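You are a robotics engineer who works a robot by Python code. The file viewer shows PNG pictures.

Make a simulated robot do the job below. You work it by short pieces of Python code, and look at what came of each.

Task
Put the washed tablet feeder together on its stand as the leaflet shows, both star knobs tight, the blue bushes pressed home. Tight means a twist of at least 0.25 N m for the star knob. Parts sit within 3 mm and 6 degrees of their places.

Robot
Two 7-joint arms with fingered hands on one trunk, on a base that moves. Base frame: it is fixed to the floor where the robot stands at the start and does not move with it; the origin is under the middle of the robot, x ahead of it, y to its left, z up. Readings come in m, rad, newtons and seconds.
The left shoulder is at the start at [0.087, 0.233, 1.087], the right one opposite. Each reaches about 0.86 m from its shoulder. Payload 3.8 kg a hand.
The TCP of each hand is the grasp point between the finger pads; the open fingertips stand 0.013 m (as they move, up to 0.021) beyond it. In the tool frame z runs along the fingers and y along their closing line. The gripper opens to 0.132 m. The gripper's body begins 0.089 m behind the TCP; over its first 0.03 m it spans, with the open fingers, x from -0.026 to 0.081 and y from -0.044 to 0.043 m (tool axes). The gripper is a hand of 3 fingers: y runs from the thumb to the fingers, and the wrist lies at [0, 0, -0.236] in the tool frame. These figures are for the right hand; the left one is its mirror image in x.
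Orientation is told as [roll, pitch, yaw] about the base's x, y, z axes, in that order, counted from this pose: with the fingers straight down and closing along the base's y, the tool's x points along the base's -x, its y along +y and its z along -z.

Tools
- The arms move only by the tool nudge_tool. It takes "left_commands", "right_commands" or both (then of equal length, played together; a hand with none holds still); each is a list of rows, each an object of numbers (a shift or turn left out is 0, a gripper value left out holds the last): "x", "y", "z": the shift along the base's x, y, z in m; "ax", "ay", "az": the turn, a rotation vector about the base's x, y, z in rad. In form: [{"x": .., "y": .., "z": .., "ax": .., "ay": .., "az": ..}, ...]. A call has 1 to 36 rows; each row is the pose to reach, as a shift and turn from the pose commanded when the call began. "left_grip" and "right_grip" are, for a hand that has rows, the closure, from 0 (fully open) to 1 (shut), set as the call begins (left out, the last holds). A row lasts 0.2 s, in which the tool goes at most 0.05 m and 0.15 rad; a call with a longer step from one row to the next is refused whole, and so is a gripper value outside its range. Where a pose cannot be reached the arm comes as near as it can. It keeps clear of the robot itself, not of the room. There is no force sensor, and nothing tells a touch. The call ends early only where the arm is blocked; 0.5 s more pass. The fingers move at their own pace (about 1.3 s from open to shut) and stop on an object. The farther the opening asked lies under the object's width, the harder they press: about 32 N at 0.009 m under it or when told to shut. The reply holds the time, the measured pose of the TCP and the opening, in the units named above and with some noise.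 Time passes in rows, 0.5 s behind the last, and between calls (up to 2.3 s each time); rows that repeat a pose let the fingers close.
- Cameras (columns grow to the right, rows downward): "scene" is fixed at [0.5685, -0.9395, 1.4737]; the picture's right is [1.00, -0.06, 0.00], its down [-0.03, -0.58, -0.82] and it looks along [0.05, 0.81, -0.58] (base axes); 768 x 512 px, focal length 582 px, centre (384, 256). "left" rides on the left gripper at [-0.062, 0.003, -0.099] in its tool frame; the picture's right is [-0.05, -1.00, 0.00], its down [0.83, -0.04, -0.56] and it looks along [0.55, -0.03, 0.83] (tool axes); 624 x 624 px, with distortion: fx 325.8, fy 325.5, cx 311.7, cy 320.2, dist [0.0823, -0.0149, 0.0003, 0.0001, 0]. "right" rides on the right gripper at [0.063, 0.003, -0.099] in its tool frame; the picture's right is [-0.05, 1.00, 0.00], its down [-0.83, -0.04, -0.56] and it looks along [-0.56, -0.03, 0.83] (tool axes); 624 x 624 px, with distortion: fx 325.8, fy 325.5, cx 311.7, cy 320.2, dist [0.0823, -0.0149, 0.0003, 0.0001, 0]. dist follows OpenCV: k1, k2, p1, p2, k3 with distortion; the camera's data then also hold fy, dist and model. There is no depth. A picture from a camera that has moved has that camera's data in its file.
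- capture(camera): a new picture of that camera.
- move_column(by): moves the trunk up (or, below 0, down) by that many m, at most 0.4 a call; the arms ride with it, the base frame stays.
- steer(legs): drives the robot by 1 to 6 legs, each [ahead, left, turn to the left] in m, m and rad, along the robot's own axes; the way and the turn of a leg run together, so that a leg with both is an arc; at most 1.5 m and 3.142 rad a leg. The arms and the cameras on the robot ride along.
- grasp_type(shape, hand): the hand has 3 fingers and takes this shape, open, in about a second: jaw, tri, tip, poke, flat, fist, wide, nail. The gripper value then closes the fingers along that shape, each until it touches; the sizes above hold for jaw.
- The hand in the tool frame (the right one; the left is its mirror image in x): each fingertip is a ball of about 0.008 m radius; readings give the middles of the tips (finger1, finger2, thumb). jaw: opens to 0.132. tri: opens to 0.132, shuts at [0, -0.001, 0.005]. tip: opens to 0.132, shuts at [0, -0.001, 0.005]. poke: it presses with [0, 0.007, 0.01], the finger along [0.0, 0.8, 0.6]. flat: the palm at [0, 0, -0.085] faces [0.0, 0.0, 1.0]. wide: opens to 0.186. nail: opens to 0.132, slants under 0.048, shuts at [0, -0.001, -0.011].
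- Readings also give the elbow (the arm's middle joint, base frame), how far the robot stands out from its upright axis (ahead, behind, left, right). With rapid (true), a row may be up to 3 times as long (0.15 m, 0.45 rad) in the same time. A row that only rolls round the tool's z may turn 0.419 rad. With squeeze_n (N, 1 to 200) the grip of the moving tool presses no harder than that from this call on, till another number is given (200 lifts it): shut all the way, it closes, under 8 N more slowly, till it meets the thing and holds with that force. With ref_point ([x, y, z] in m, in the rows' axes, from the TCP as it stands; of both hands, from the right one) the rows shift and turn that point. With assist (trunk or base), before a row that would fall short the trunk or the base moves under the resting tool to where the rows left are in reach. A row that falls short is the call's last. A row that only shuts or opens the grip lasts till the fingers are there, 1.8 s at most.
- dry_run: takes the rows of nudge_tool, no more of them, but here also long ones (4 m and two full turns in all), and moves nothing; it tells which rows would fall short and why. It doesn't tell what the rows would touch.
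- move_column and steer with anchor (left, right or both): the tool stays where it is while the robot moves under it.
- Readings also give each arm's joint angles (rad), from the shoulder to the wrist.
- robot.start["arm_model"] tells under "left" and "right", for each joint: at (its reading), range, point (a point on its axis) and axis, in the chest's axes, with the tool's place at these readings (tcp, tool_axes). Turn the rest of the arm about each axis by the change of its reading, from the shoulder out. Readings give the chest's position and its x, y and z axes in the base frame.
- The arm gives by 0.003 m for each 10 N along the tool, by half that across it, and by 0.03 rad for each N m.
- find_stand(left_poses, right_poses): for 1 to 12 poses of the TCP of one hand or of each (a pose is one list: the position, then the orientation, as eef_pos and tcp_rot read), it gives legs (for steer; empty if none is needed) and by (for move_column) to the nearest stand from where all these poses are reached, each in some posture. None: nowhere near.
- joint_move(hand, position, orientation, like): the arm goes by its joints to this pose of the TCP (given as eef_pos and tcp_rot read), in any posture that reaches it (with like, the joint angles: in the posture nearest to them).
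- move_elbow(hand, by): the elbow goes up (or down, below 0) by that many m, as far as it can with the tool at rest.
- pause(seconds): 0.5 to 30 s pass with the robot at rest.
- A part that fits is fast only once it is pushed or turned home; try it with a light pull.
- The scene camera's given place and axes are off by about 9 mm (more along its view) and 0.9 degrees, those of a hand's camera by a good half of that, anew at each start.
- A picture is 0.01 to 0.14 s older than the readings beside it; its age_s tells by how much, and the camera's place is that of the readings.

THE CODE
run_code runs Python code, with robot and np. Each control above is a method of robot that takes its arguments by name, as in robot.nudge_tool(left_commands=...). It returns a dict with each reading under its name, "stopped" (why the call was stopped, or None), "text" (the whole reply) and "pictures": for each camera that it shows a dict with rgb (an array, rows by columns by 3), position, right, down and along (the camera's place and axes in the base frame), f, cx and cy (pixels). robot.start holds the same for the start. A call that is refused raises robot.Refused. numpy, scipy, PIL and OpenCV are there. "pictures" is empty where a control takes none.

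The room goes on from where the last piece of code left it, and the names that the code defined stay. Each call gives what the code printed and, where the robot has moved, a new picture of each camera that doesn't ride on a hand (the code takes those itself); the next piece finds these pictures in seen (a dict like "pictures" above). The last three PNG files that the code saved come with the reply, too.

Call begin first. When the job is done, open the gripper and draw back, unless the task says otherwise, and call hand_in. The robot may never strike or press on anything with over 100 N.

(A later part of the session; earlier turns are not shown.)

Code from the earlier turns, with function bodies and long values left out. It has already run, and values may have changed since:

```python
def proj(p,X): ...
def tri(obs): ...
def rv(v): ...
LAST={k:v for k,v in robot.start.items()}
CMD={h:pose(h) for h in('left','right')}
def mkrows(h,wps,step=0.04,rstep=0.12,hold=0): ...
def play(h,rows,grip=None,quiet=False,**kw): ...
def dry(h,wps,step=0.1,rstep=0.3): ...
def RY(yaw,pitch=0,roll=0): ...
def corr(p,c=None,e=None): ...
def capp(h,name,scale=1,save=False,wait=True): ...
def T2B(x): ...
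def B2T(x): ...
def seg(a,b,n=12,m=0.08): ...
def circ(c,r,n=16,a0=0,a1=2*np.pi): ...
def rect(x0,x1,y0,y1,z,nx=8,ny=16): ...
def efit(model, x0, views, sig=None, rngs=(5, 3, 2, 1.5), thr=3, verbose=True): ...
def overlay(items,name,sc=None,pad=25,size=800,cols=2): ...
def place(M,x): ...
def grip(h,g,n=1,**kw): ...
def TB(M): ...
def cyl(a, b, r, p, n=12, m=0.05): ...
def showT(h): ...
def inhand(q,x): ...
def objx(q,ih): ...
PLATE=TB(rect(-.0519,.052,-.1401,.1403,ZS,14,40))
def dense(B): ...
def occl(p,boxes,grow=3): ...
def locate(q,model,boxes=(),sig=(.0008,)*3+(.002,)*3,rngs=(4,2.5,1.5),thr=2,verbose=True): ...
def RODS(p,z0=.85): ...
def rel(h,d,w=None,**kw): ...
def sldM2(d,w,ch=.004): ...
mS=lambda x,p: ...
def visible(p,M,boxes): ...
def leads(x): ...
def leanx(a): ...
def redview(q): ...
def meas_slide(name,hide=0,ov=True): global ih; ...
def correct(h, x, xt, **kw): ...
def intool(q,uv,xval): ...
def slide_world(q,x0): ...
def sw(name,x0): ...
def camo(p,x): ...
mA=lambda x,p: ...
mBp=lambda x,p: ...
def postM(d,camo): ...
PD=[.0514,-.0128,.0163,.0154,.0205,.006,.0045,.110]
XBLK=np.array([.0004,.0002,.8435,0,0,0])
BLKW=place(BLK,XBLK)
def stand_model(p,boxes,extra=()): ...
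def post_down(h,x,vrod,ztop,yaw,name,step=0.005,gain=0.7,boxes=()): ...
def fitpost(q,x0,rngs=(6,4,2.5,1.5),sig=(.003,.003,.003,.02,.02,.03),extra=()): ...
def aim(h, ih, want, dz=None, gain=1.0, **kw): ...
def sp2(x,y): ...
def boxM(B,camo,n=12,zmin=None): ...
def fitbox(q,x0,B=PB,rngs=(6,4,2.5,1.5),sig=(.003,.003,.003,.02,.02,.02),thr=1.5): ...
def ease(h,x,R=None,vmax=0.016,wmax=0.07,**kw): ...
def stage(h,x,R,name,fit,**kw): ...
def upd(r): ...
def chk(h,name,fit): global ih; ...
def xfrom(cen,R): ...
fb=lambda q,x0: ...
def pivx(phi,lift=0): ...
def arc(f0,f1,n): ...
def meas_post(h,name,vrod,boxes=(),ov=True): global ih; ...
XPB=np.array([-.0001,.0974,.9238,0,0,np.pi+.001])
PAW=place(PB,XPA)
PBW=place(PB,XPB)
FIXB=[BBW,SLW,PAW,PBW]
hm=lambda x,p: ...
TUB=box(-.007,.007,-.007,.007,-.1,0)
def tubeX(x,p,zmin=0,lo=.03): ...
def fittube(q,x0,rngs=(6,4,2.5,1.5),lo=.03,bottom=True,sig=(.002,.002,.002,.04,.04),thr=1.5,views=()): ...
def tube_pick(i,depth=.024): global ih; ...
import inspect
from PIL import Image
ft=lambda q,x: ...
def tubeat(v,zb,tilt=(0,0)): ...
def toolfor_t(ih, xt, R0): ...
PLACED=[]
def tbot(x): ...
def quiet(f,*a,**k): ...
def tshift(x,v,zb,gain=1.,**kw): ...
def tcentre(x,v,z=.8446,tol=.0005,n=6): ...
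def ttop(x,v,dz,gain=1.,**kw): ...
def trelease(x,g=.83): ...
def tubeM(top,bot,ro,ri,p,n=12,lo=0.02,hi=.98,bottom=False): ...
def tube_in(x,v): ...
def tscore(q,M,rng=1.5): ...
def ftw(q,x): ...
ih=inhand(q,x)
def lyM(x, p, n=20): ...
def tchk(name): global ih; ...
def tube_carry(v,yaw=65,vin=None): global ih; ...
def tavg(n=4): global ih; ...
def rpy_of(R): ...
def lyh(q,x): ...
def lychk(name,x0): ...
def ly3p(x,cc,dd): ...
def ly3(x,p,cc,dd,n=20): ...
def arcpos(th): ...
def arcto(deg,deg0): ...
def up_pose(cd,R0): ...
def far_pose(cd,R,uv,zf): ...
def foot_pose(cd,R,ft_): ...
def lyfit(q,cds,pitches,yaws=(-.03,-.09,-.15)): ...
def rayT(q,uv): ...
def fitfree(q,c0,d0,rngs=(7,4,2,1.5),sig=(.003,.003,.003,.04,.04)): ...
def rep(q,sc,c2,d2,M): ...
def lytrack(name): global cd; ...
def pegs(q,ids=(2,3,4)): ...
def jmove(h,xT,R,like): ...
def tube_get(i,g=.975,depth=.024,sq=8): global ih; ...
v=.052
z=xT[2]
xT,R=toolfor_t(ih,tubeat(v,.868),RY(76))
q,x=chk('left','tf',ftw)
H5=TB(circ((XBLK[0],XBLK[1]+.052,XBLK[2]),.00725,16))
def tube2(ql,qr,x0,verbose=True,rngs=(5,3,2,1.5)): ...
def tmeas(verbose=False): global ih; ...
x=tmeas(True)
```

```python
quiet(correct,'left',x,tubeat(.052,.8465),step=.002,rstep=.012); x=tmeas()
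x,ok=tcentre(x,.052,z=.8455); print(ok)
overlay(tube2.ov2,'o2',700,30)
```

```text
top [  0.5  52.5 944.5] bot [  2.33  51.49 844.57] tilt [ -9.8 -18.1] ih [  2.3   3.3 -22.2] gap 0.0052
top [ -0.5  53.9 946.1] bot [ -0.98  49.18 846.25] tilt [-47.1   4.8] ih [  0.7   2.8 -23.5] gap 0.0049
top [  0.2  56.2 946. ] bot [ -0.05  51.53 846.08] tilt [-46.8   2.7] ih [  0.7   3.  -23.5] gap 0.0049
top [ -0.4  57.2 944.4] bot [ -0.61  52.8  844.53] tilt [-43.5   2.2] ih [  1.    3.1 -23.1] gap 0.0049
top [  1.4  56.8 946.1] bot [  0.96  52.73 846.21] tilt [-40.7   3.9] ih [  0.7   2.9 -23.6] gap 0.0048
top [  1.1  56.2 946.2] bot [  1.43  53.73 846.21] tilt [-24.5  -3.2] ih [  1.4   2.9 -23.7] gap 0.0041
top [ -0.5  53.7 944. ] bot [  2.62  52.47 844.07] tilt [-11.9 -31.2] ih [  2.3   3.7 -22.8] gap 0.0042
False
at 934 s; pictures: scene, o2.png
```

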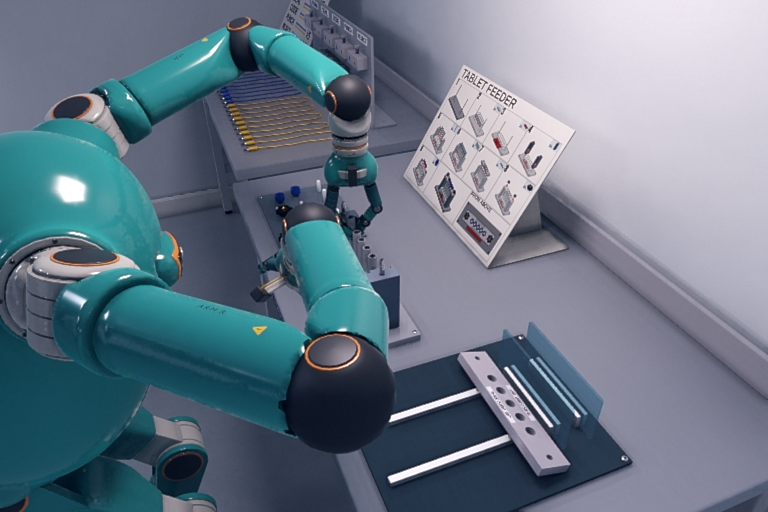

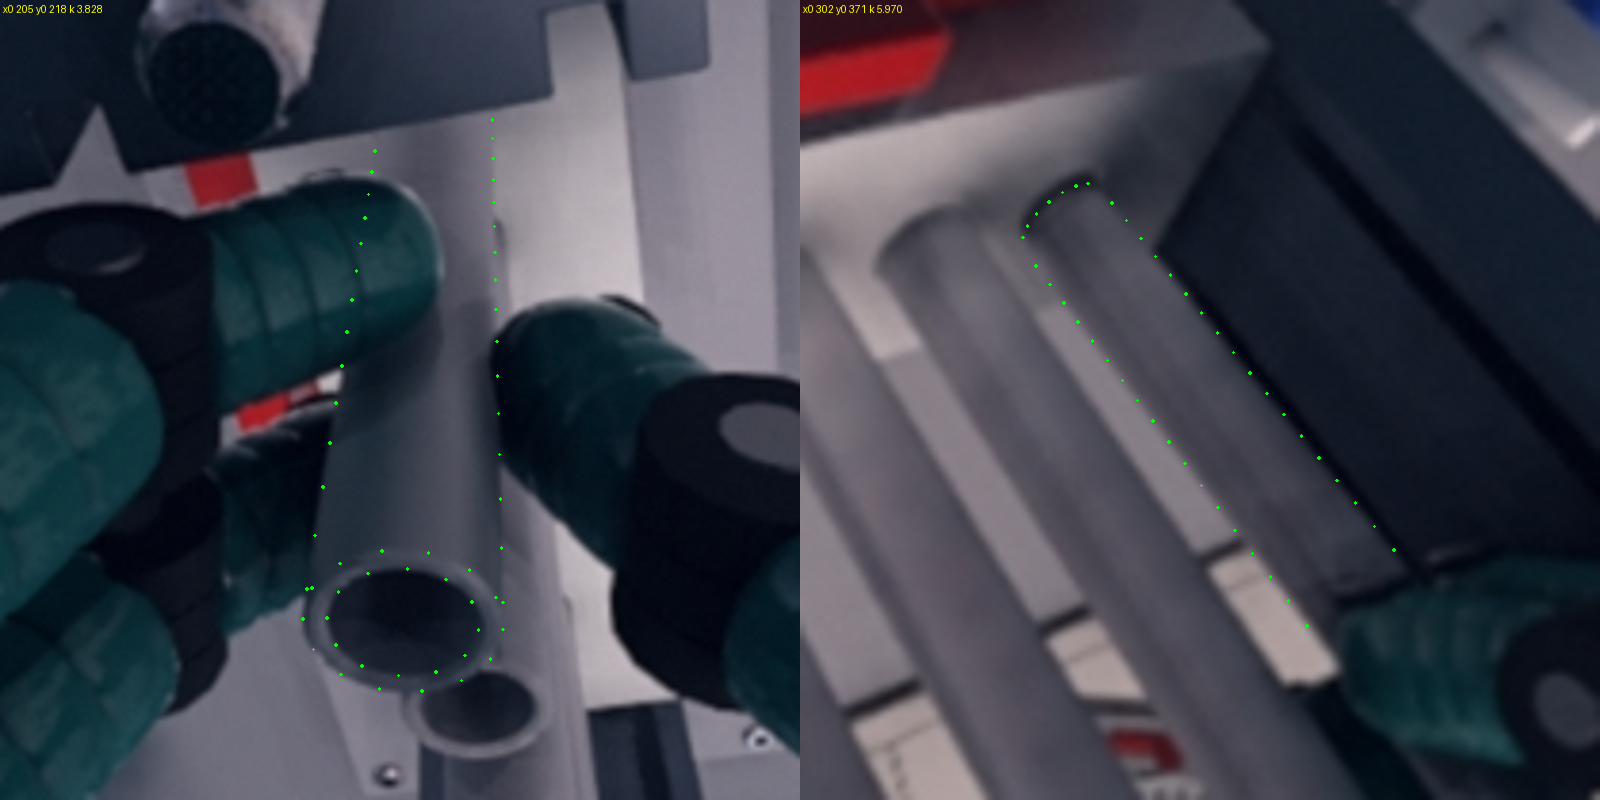

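```python
def ttry(x,v,n=8,tol=.0008):
    for k in range(n):
        b=tbot(x); e=np.array([XBLK[0],XBLK[1]+v])-b[:2]
        if b[2]<.8415: return x,True
        if np.linalg.norm(e)<tol:
            quiet(rel,'left',(e[0]*.5,e[1]*.5,.8400-b[2]),step=.0012); x=tmeas()
            if tbot(x)[2]<.8418: return x,True
            quiet(rel,'left',(0,0,.004),step=.002); x=tmeas(); continue
        dz=0 if .8439<b[2]<.8468 else .845-b[2]
        quiet(rel,'left',(e[0]*.65,e[1]*.65,dz),step=.001); x=tmeas()
    return x,False
x,ok=ttry(x,.052); print(ok)
overlay(tube2.ov2,'o2',700,30)
```

```text
top [ -2.2  52.9 943.2] bot [  0.39  51.6  843.26] tilt [-13.4 -25.9] ih [  2.6   3.5 -22.4] gap 0.0042
top [ -1.4  54.4 940.6] bot [  0.31  52.   840.62] tilt [-23.8 -17.4] ih [  2.2   3.4 -22.7] gap 0.0042
True
at 939 s; pictures: scene, o2.png
```

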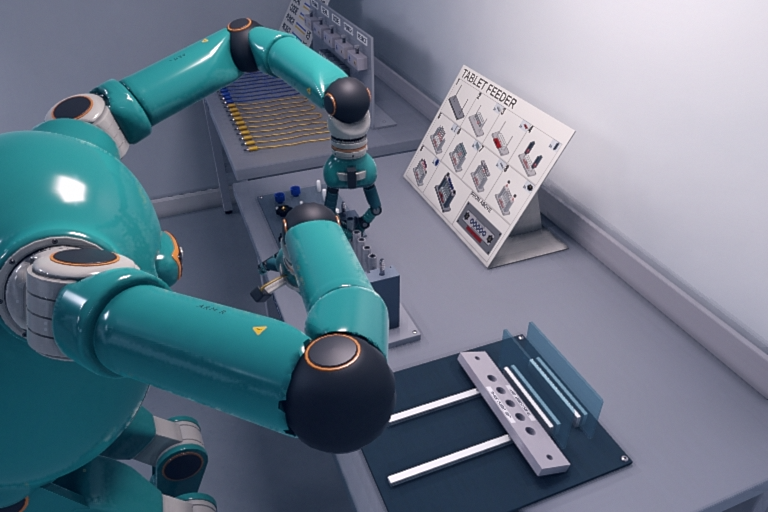

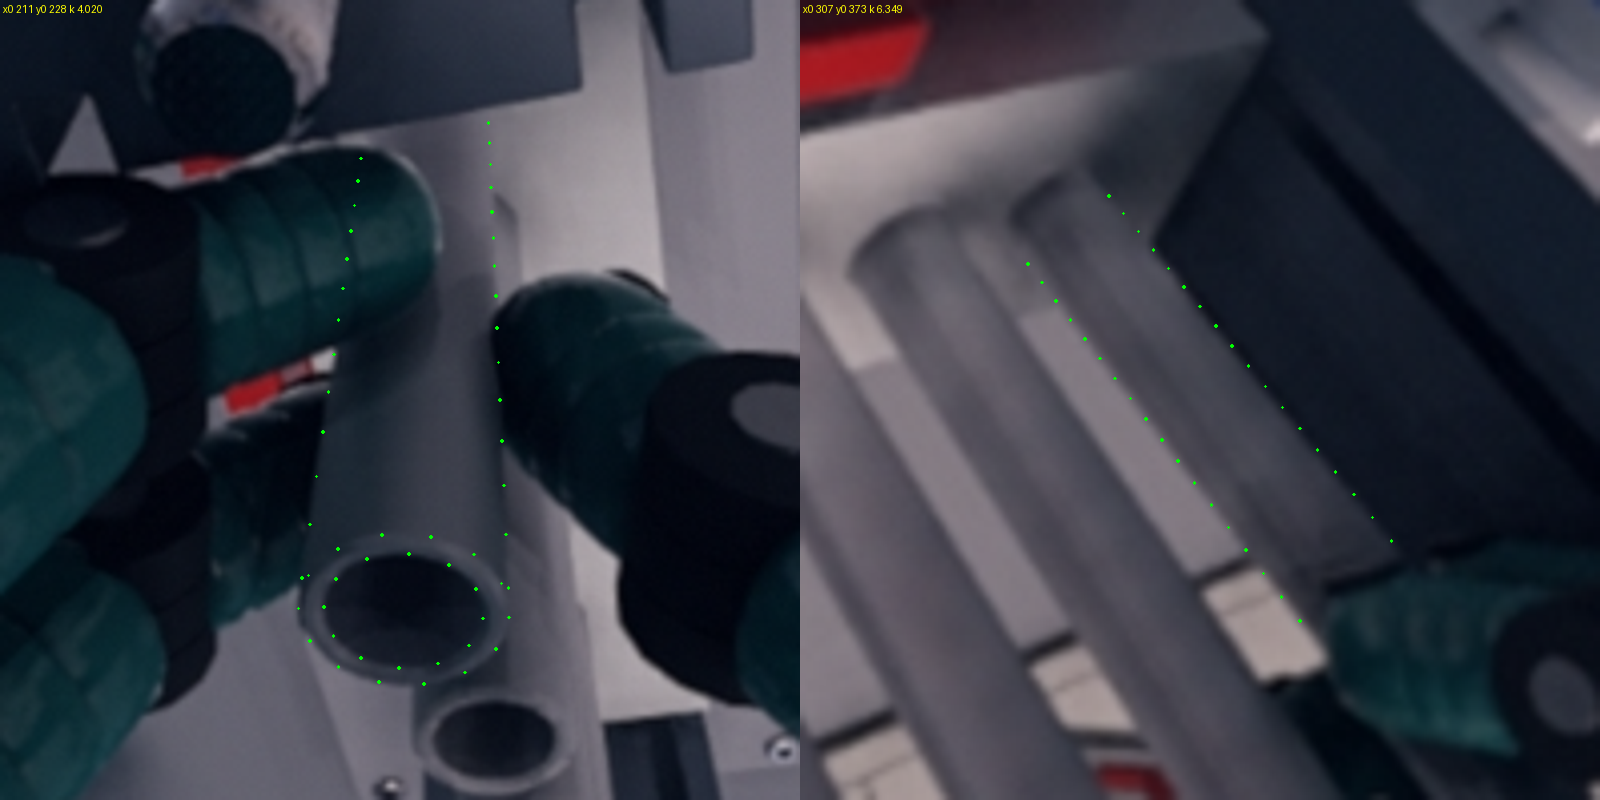

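```python
for k in range(5):
    z0=x[2]; dz=max(-.0035,.9275-x[2])
    ttop(x,.052,dz,gain=.6,step=.0015); x=tmeas(); showT('left')
    if x[2]<.9295 or z0-x[2]<.001: break
overlay(tube2.ov2,'o2',700,60)
```

```text
top [ -0.5  52.9 936.7] bot [ -0.04  50.86 836.71] tilt [-20.3  -4.3] ih [  2.1   3.3 -22.6] gap 0.0044
left T [0.0031 0.0537 0.9137] cmd [0.0015 0.0532 0.9143] rot err [ 0.005 -0.001  0.   ] gap 0.0044 tips [[-12.0, 9.2, 4.6], [11.5, 9.6, 5.1], [-0.1, -12.1, 4.4]]
top [ -2.2  52.2 932.4] bot [ -0.4   50.73 832.44] tilt [-14.3 -18.2] ih [  2.4   3.8 -22.5] gap 0.0041
left T [0.0006 0.0517 0.9092] cmd [0.0019 0.0529 0.9108] rot err [ 0.004  0.    -0.002] gap 0.0041 tips [[-11.8, 9.2, 4.6], [11.7, 8.3, 5.3], [-0.5, -10.7, 4.5]]
top [ -0.1  52.6 929.8] bot [  0.39  51.33 829.82] tilt [-12.5  -4.7] ih [  2.2   3.3 -22.9] gap 0.0041
left T [0.0029 0.0526 0.9066] cmd [0.0032 0.0529 0.9073] rot err [ 0.004  0.    -0.002] gap 0.0041 tips [[-11.8, 9.2, 4.6], [11.7, 8.3, 5.3], [-0.5, -10.7, 4.5]]
top [  0.2  52.3 928.9] bot [  0.21  51.19 828.87] tilt [-11.1  -0.1] ih [  2.4   3.2 -23.1] gap 0.0041
left T [0.0041 0.0529 0.9057] cmd [0.0034 0.0527 0.905 ] rot err [ 0.004  0.    -0.002] gap 0.0041 tips [[-11.8, 9.2, 4.6], [11.7, 8.3, 5.3], [-0.5, -10.7, 4.5]]
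at 949 s; pictures: scene, o2.png
```

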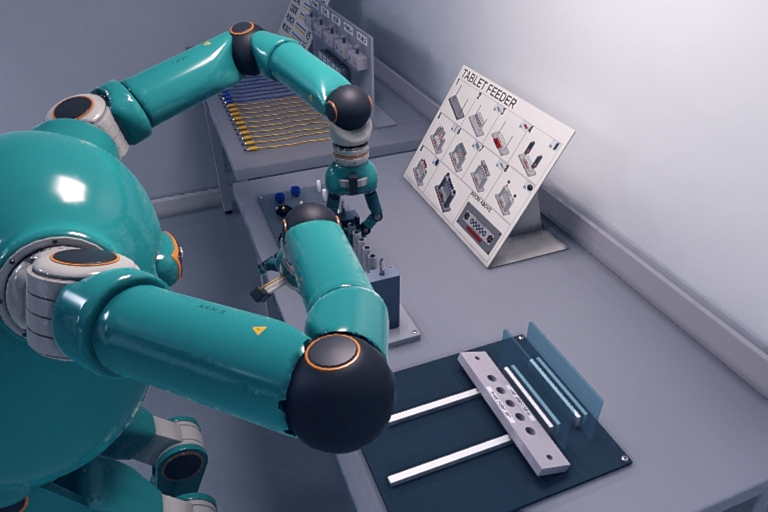

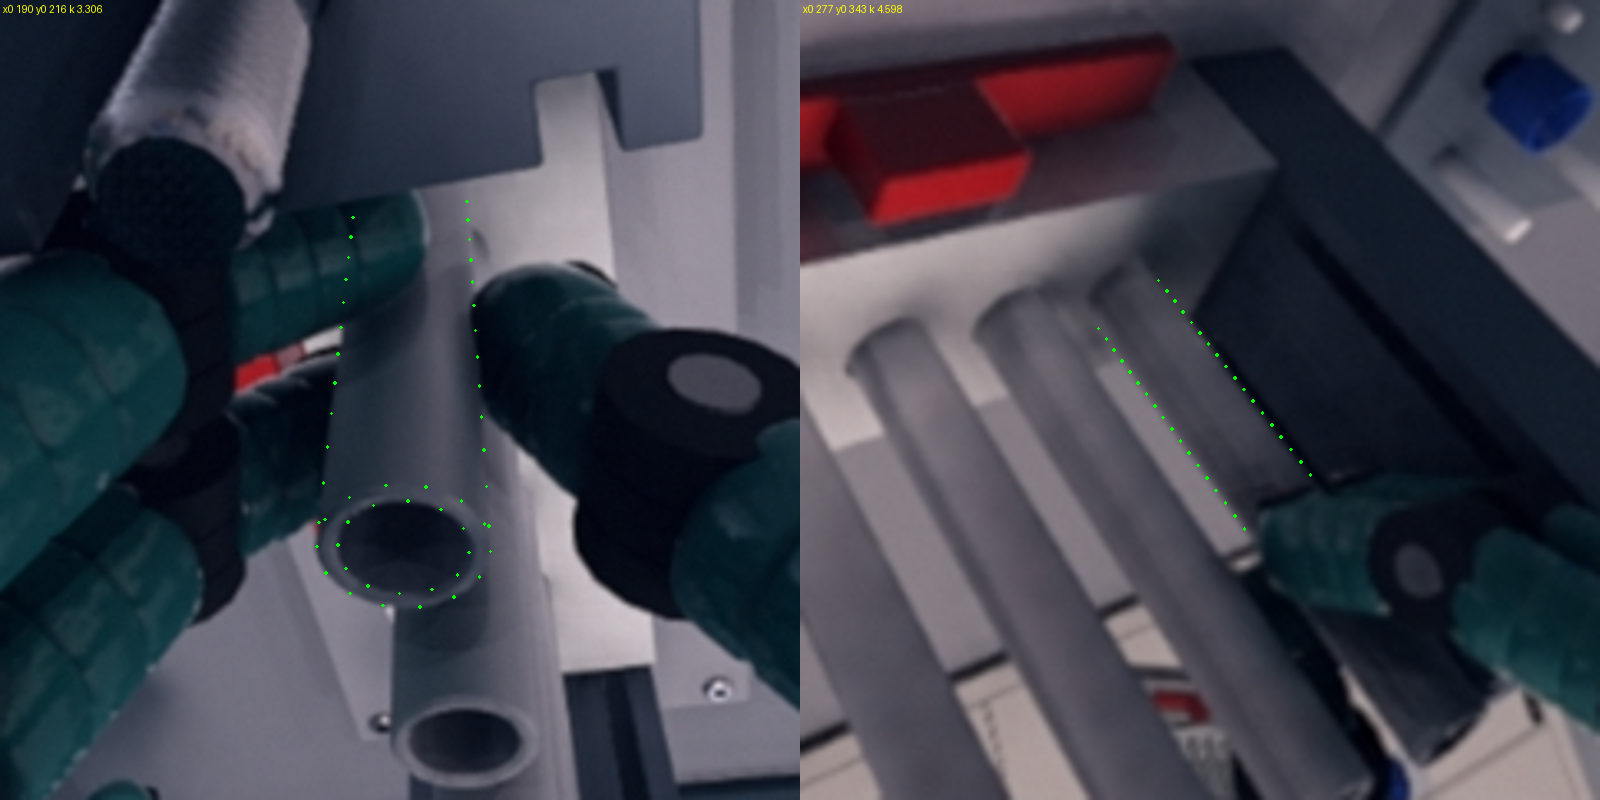

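```python
grip('left',.89,n=3,squeeze_n=200); r=robot.pause(seconds=.8); upd(r); print(LAST['left_fingertips'])
c=B2T(CMD['left'][0]); ease('left',(c[0],c[1],.965),vmax=.008)
quiet(ease,'left',(0.0,-.03,1.0),RY(90),vmax=.03,grip=0); r=robot.pause(seconds=.6); upd(r)
ql=corr(capp('left','all5')); qr=corr(capp('right','all5r'))
Image.fromarray(np.hstack([ql['rgb'],qr['rgb']])).save('now0.png')
```

```text
[[-0.0124, 0.0147, 0.0047], [0.0127, 0.0147, 0.005], [0.0003, -0.0163, 0.0041]]
left T [0.0039 0.0504 0.9661] cmd [0.0034 0.0527 0.965 ] rot err [ 0.004  0.    -0.002] gap 0.0138 tips [[-12.4, 14.7, 4.7], [12.7, 14.7, 5.0], [0.3, -16.3, 4.1]]
at 958 s; pictures: scene, now0.png
```

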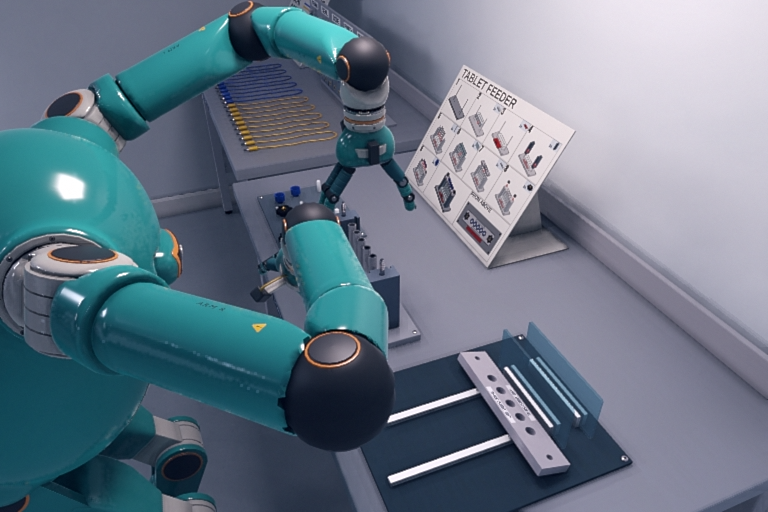

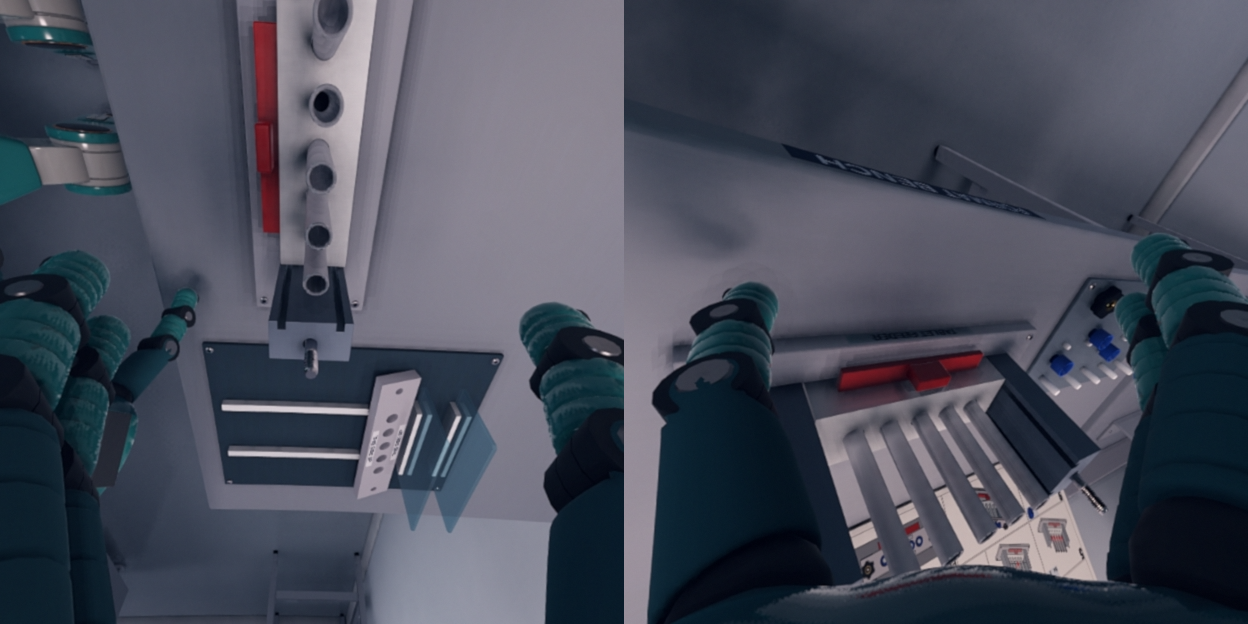

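```python
V=[ql]
quiet(ease,'left',(0.0,.03,1.01),RY(90),vmax=.03); r=robot.pause(seconds=.6); upd(r); V.append(corr(capp('left','all5b')))
quiet(ease,'left',(0.03,.0,1.0),RY(20),vmax=.03,wmax=.12); r=robot.pause(seconds=.6); upd(r); V.append(corr(capp('left','all5c')))
TN=[tubeat(v_,.8285) for v_ in (-.052,-.026,0,.026,.052)]; TBX=[place(TUB,t) for t in TN]
V2=[locate(q,lambda p: np.vstack([visible(p,PLATE,FIXB+TBX),visible(p,RODS(p),TBX),visible(p,BLKW,TBX+[PAW,PBW])]),TBX,sig=(.001,)*3+(.003,)*3) for q in V]
TT=[]
for t in TN:
    m=lambda x,p: TB(np.vstack([circ(x,.0053,12),circ(x,.007,14)]))
    TT.append(efit(m,t[:3],V2,sig=(.002,.002,.002),rngs=(5,3,2,1.5),thr=2))
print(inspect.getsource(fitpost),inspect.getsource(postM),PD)
overlay([(q,np.vstack([TB(circ(x,.007,14)) for x in TT])) for q in V2],'o1',520,40)
```

```text
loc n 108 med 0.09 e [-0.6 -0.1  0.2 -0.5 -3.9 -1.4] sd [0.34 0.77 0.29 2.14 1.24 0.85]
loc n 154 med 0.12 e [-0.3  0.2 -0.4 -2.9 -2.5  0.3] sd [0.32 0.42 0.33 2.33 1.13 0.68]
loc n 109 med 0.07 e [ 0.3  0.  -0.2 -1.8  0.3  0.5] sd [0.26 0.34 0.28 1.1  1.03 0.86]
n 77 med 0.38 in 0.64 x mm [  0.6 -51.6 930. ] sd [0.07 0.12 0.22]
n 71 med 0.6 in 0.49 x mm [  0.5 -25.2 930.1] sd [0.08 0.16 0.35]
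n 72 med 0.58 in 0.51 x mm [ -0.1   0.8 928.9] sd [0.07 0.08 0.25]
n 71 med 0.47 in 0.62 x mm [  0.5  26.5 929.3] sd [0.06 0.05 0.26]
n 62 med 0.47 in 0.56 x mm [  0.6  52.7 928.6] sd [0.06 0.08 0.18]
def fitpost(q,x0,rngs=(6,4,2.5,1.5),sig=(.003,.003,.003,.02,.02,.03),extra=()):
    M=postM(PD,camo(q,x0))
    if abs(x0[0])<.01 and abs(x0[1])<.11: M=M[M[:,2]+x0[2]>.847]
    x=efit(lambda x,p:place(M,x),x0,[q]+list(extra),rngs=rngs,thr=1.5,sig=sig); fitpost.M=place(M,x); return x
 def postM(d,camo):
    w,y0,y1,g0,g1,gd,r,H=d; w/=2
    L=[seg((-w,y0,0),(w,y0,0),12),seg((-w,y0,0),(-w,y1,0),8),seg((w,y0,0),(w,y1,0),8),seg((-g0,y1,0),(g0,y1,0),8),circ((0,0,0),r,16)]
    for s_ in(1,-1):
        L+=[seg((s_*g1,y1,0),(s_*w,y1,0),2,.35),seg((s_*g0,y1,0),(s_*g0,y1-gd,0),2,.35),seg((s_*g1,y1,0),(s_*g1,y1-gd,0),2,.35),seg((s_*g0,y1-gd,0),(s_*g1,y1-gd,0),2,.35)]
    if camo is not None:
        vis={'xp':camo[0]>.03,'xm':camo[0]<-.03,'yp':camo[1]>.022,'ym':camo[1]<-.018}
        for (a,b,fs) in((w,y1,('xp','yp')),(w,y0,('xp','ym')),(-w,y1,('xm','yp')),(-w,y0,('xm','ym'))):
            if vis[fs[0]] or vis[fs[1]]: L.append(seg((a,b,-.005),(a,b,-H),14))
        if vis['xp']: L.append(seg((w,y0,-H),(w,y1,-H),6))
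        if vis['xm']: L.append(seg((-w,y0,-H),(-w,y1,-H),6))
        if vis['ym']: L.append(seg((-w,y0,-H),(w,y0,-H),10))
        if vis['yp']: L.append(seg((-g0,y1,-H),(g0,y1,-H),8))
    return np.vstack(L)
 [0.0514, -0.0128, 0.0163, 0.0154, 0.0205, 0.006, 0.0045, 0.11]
at 965 s; pictures: scene, o1.png
```

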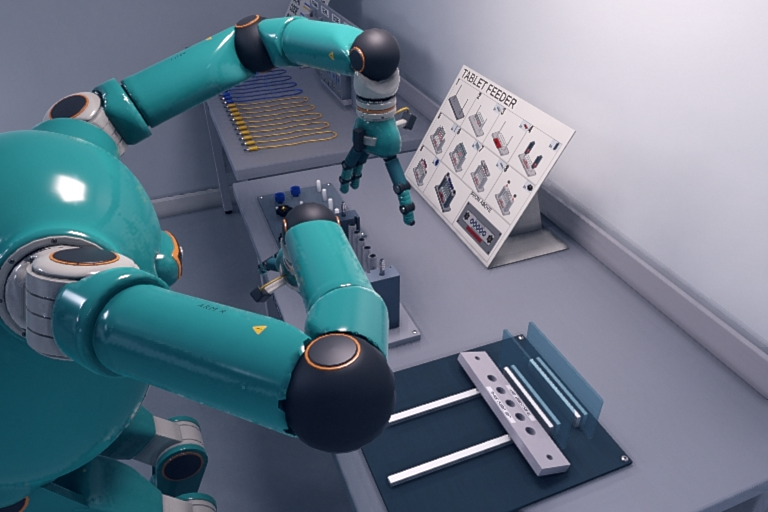

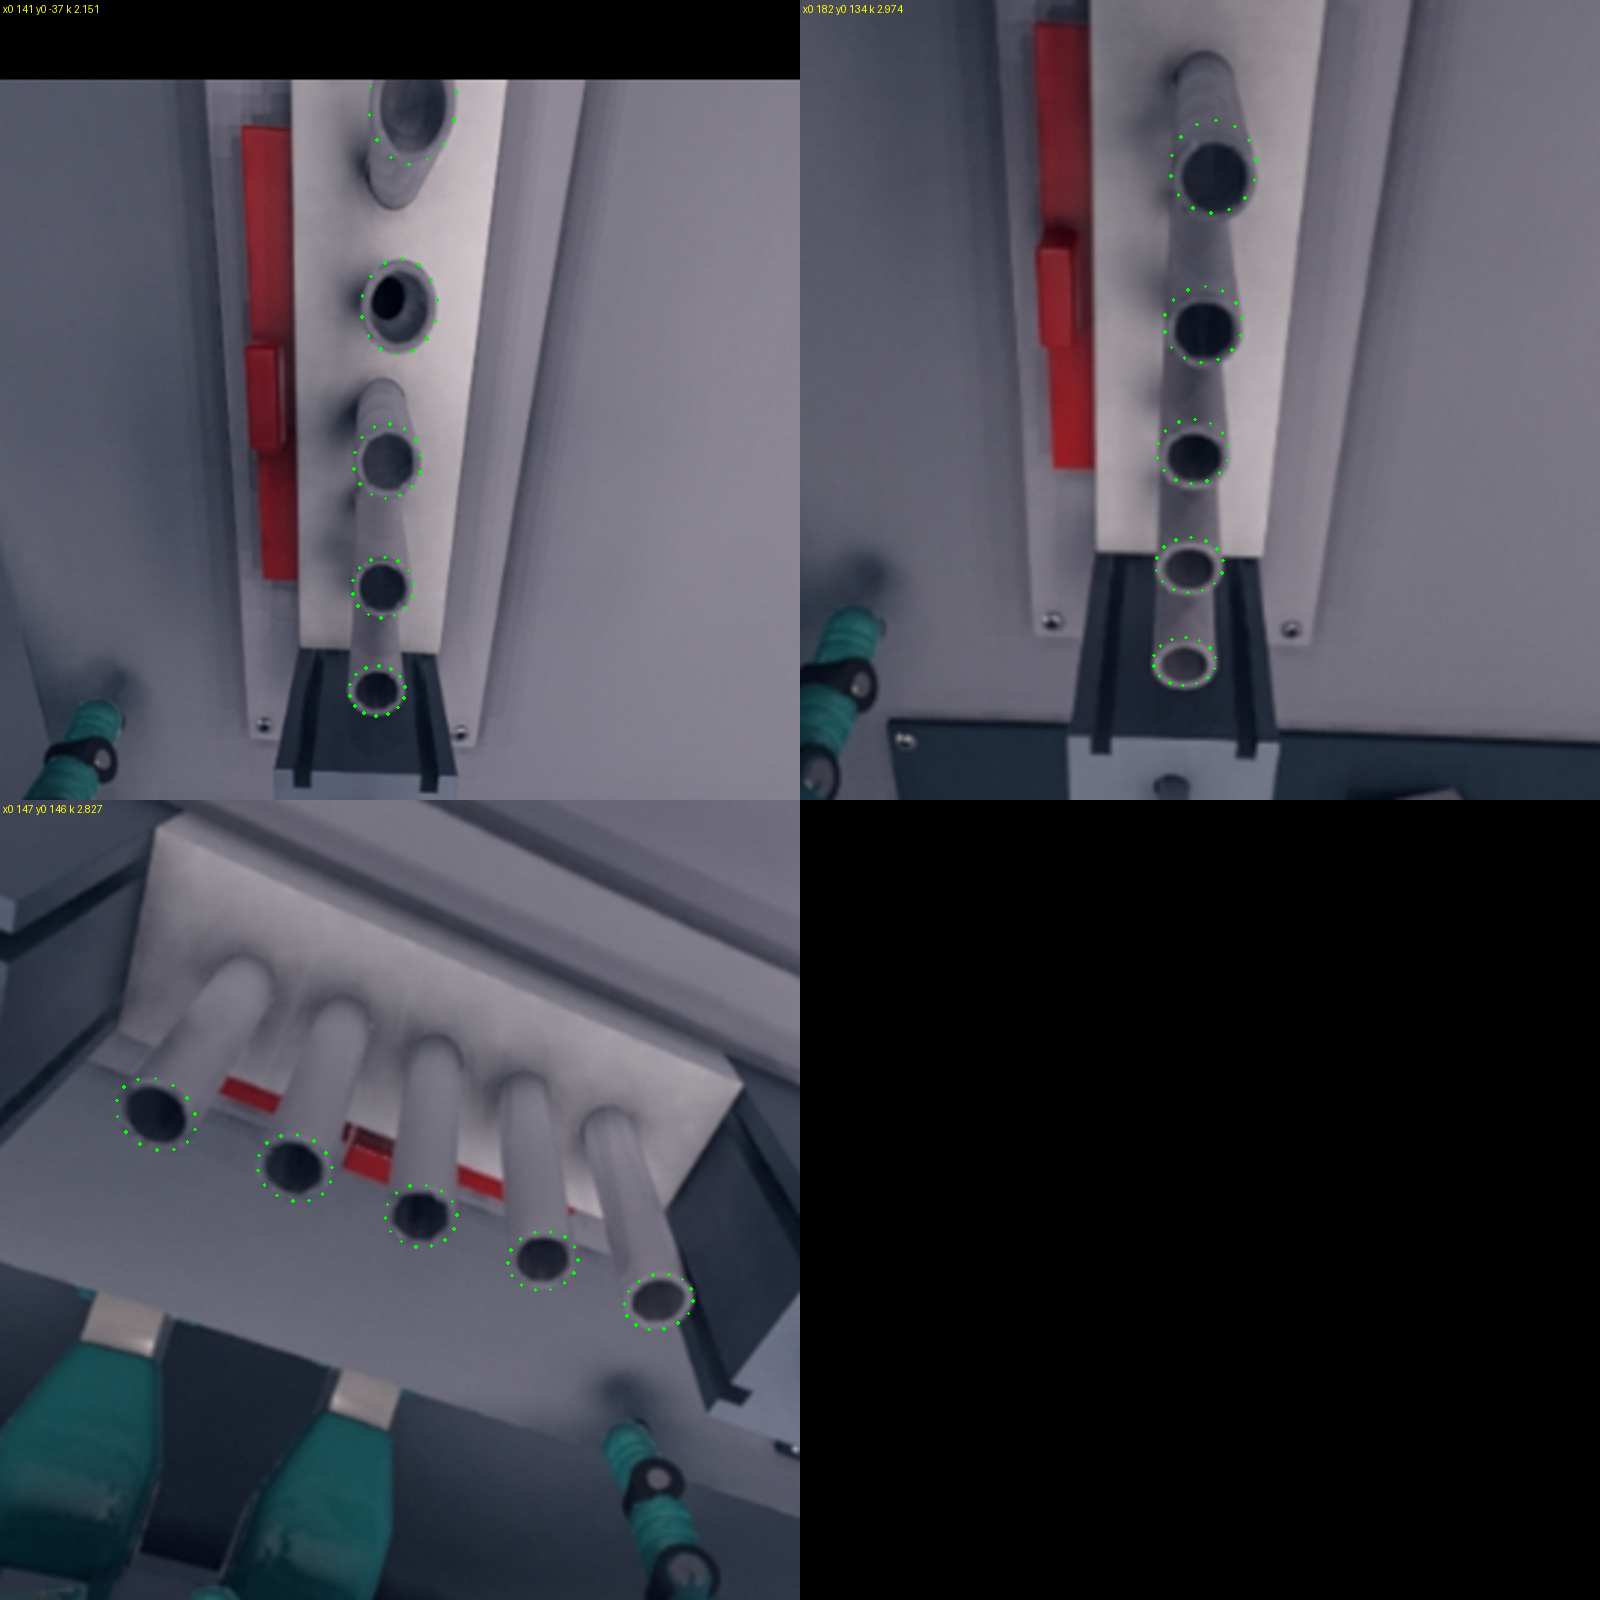

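```python
quiet(ease,'left',(0.02,.25,1.03),RY(90),vmax=.04,wmax=.12)
w=[(T2B((-.13,-.16,.95)),RY(20,-10,30)),(T2B((-.08,-.30,1.0)),RY(10,-5,15)),(T2B((.08,-.33,1.0)),RY(0))]
t=dry('right',w); print(t[:100])
play('right',mkrows('right',w,hold=2),grip=0); r=robot.pause(seconds=.5); upd(r)
PV=[corr(capp('right','pa1'))]
for nm,xx,R in [('pa2',(.10,-.33,.95),RY(0,-20)),('pa3',(.16,-.33,.97),RY(-90)),('pa4',(.16,-.27,.97),RY(-90))]:
    t=dry('right',[(T2B(xx),R)]); print(nm,t[:100].split('\n')[0])
    if t.startswith('every'):
        quiet(ease,'right',xx,R,vmax=.04,wmax=.12); r=robot.pause(seconds=.5); upd(r); PV.append(corr(capp('right',nm)))
Image.fromarray(np.vstack([np.hstack([PV[0]['rgb'],PV[1]['rgb']]),np.hstack([PV[2]['rgb'],PV[3]['rgb']])])).save('now0.png')
```

```text
every row is in reach
right fingertips at the last pose, as now bent (base frame): [[0.724, -0.324, 
right t 971.3 p [ 0.757  -0.3871  0.9997] rpy [0.002 0.005 0.3  ] err mm [-0.2  3.7 -0.3] rot [ 0.     0.005 -0.003] gap 0.1317 q [1.95, 1.372, -1.117, 1.445, 1.738, -1.831, -0.998]
pa2 every row is in reach
pa3 every row is in reach
pa4 every row is in reach
at 983 s; pictures: scene, now0.png
```

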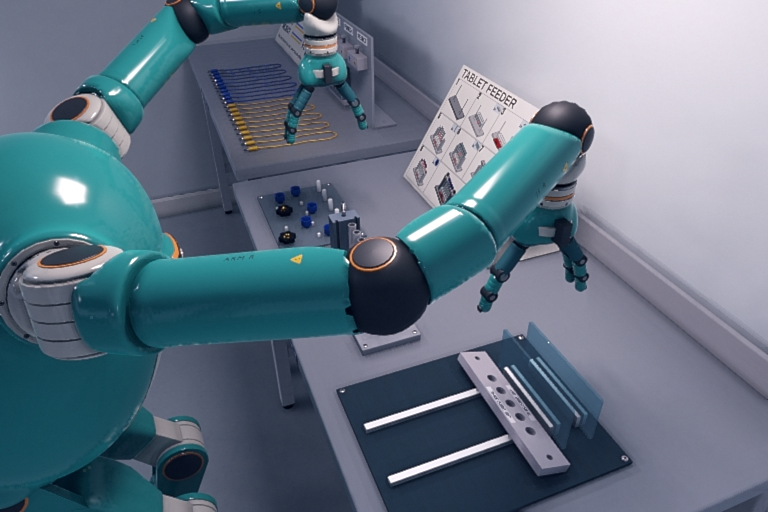

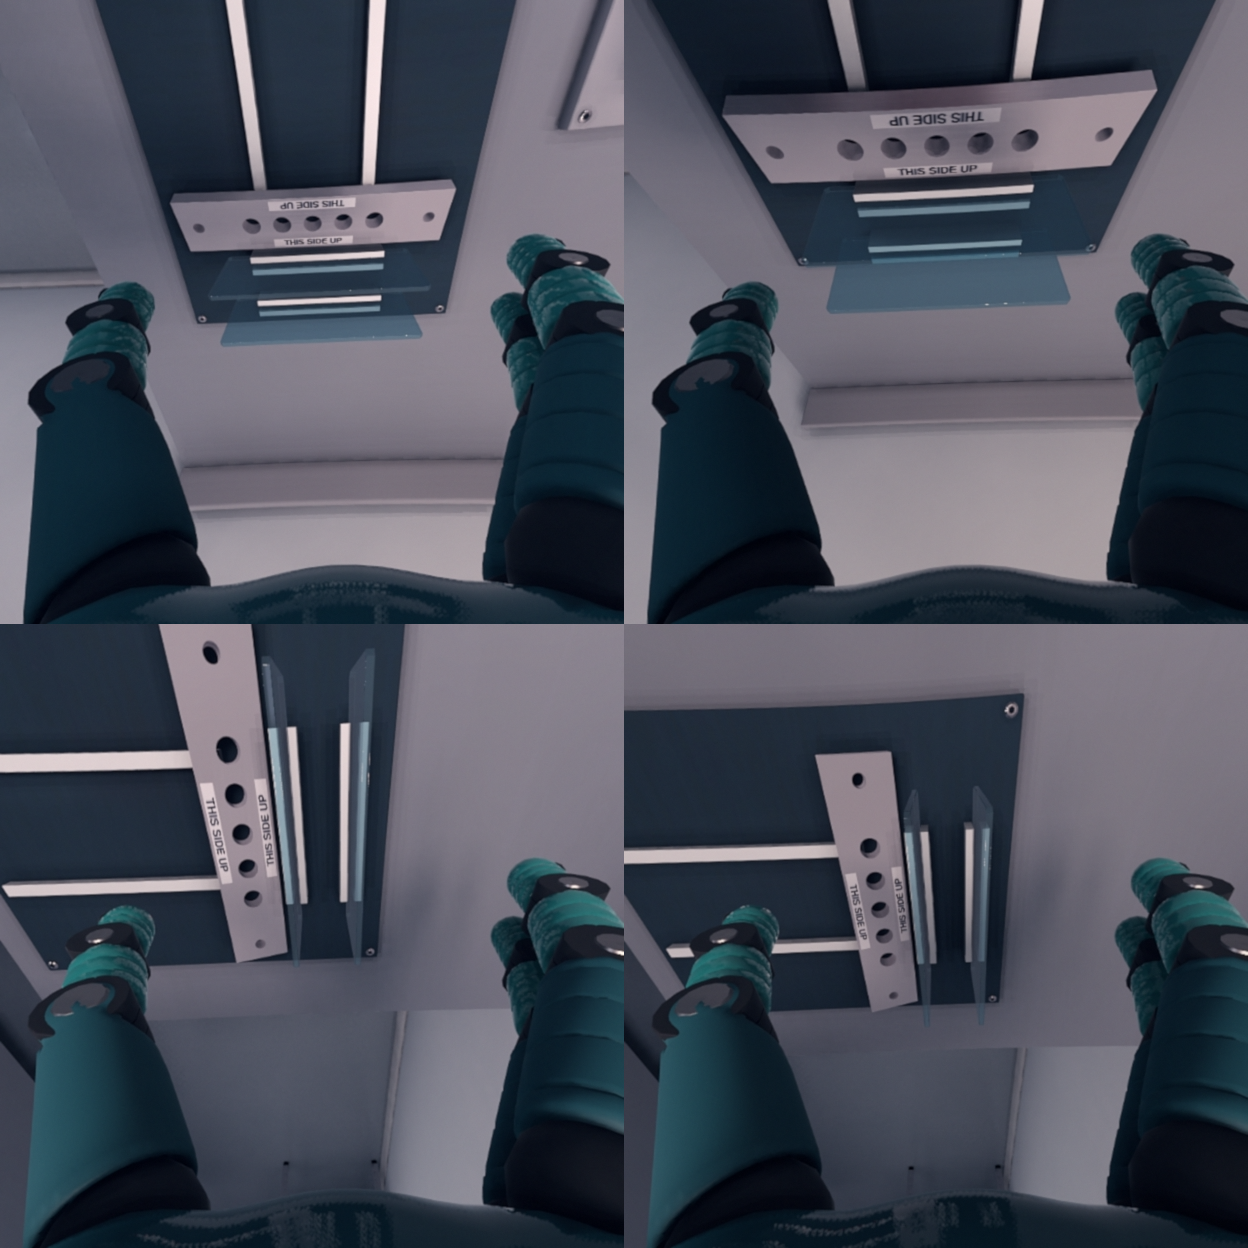

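```python
def enh(p,box,k,g=0.6,gain=1.6):
    x0,y0,x1,y1=box; im=p['rgb'][y0:y1,x0:x1].astype(float)/255; im=np.clip(gain*im**g-.25,0,1)
    return Image.fromarray((im*255).astype(np.uint8)).resize((int((x1-x0)*k),int((y1-y0)*k)),Image.BICUBIC)
a=enh(PV[0],(190,230,450,360),5); b=enh(PV[1],(165,160,490,325),4)
W_=Image.new('RGB',(1300,1310)); W_.paste(a,(0,0)); W_.paste(b,(0,650)); W_.save('o1.png')
a=enh(PV[2],(245,10,395,360),4); b=enh(PV[3],(260,140,390,420),5)
W_=Image.new('RGB',(1250,1400)); W_.paste(a,(0,0)); W_.paste(b,(600,0)); W_.save('o2.png')
```

```text
at 983 s; pictures: o1.png, o2.png
```

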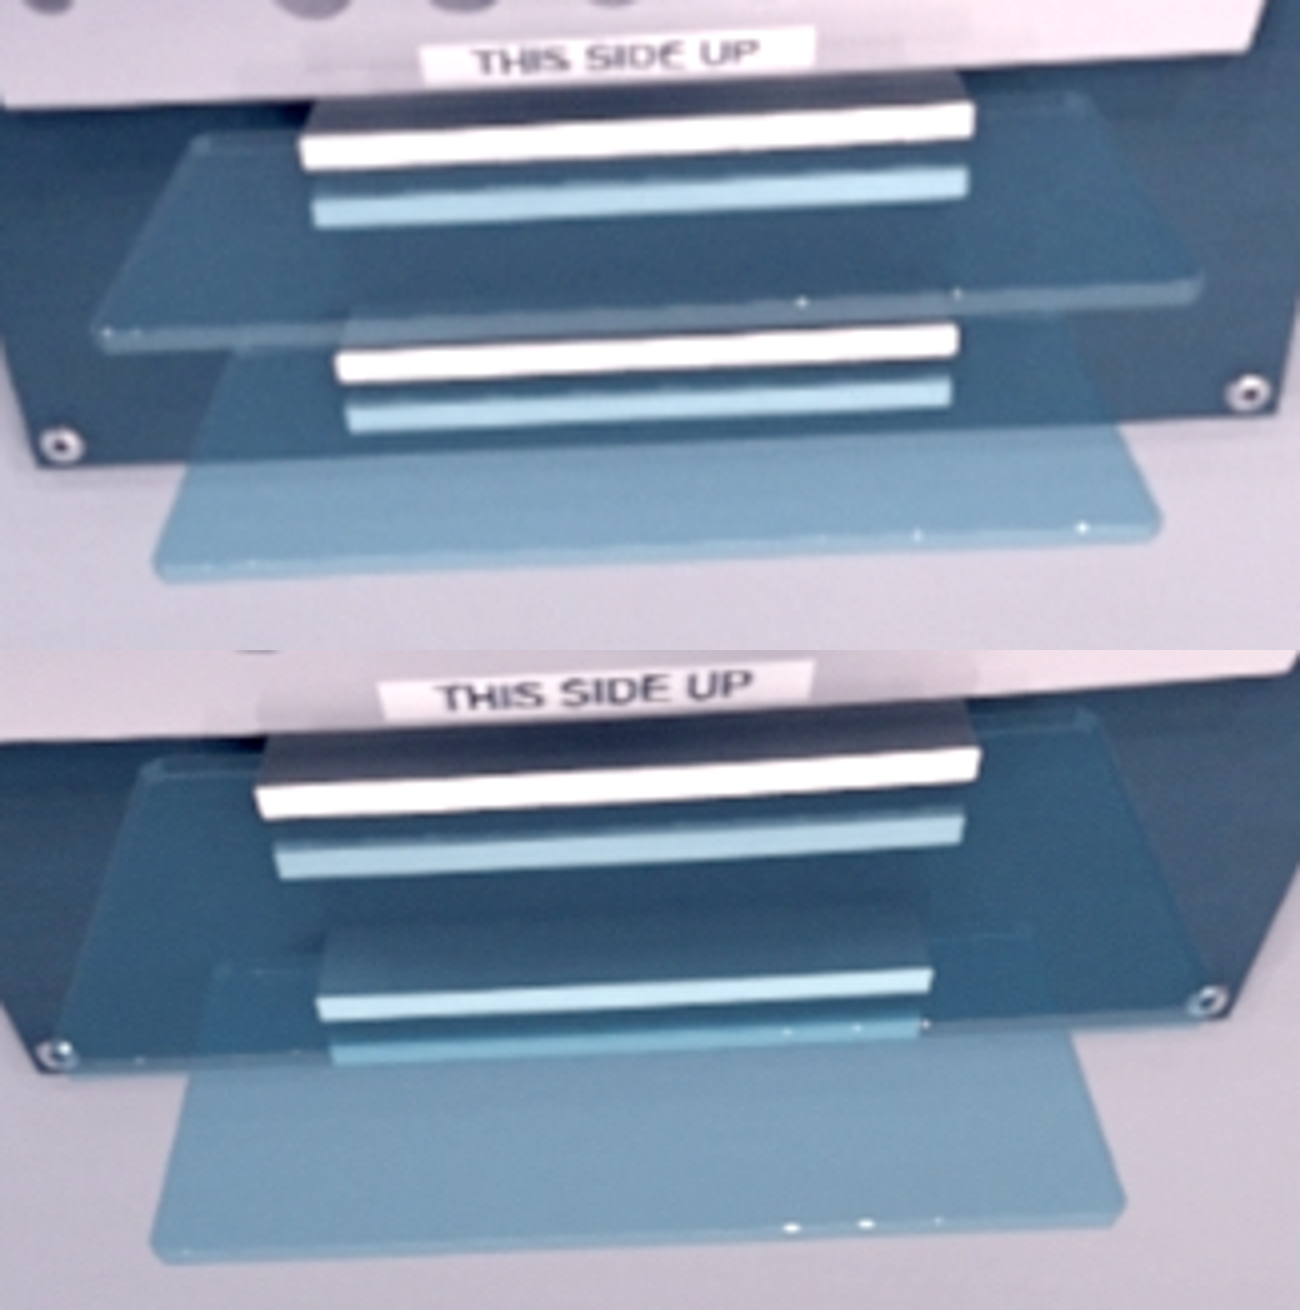

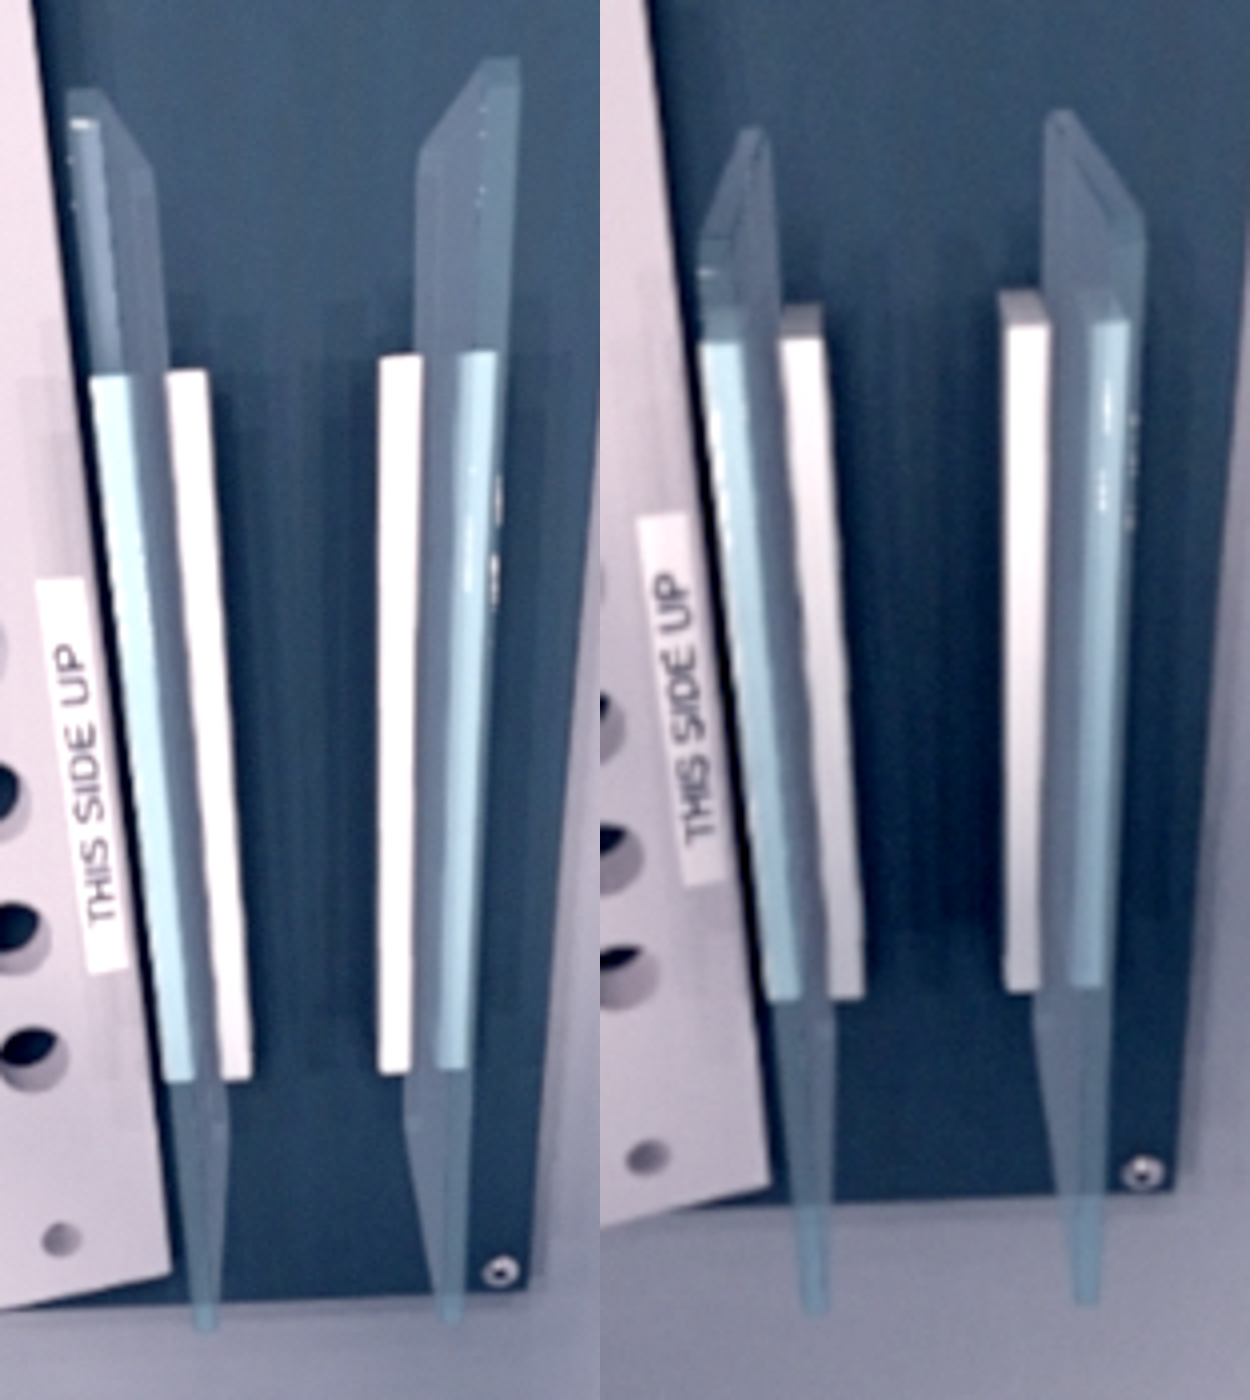

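```python
def trp(*obs):
    X,e=tri(list(obs)); return B2T(X),np.abs(e).max()
for nm,a,b in [('1+',(430.6,287),(266,35)),('1-',(208.4,298),(296.5,342.5)),('2+',(422.4,335.4),(370.7,27)),('2-',(221,344),(358,340.5))]:
    print(nm,trp((PV[0],a),(PV[2],b)))
def silh(dims,camo,ns=(3,24,12),marg=.005):
    # outline of a box (top centre at the origin) seen from camo
    t,L,H=dims; lo=np.array([-t/2,-L/2,-H]); hi=np.array([t/2,L/2,0]); out=[]
    vis={(a,s):(camo[a]>hi[a] if s else camo[a]<lo[a]) for a in range(3) for s in (0,1)}
    for ax in (1,2):
        o=[a for a in range(3) if a!=ax]
        for s0 in (0,1):
            for s1 in (0,1):
                if vis[(o[0],s0)]!=vis[(o[1],s1)]: out.append((ax,o,s0,s1))
    return out
def paneM(dims,edges,ns=(3,24,12),marg=.005):
    t,L,H=dims; B=np.array([[-t/2,-L/2,-H],[t/2,L/2,0]]); Ls=[]
    for ax,o,s0,s1 in edges:
        a=np.zeros(3); a[o[0]]=B[s0,o[0]]; a[o[1]]=B[s1,o[1]]; b=a.copy(); a[ax]=B[0,ax]+marg; b[ax]=B[1,ax]-marg
        Ls.append(seg(a,b,ns[ax]))
    return np.vstack(Ls)
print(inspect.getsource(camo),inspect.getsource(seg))
```

```text
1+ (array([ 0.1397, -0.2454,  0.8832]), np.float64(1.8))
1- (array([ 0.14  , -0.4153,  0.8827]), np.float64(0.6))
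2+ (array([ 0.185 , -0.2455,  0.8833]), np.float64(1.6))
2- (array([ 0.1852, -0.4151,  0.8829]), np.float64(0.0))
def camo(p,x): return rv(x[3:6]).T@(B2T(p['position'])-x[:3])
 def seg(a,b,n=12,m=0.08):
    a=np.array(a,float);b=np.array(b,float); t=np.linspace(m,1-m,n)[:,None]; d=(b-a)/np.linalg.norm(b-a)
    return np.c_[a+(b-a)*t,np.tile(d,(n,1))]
at 983 s; pictures: none, as the robot has not moved
```

```python
XPN=[]
for u0 in (.140,.185):
    x0=np.array([u0,-.3303,.883,0,0,0]); dims=np.array([.004,.171,.0785])
    ED={id(p):silh(dims,camo(p,x0)) for p in PV}
    m=lambda x,p: place(paneM(x[6:9],ED[id(p)]),x[:6])
    x=efit(m,np.r_[x0,dims],PV,sig=(.002,.002,.002,.005,.02,.01,.0007,.002,.002),rngs=(4,2.5,1.5),thr=1.0); XPN.append(x)
overlay([(p,np.vstack([place(paneM(x[6:9],silh(x[6:9],camo(p,x))),x[:6]) for x in XPN])) for p in PV],'o1',600,10)
```

```text
n 276 med 0.24 in 0.83 x mm [ 139.4 -330.4  882.8   -0.6    0.1   -2.1    5.   169.4   71.4] sd [0.06 0.09 0.18 1.87 1.94 0.61 0.16 0.2  0.48]
n 283 med 0.2 in 0.72 x mm [ 184.7 -330.2  884.7    0.6   -1.8   -0.7    3.7  170.6   71.9] sd [0.09 0.11 0.11 1.55 2.48 0.71 0.18 0.21 0.32]
at 983 s; pictures: o1.png
```

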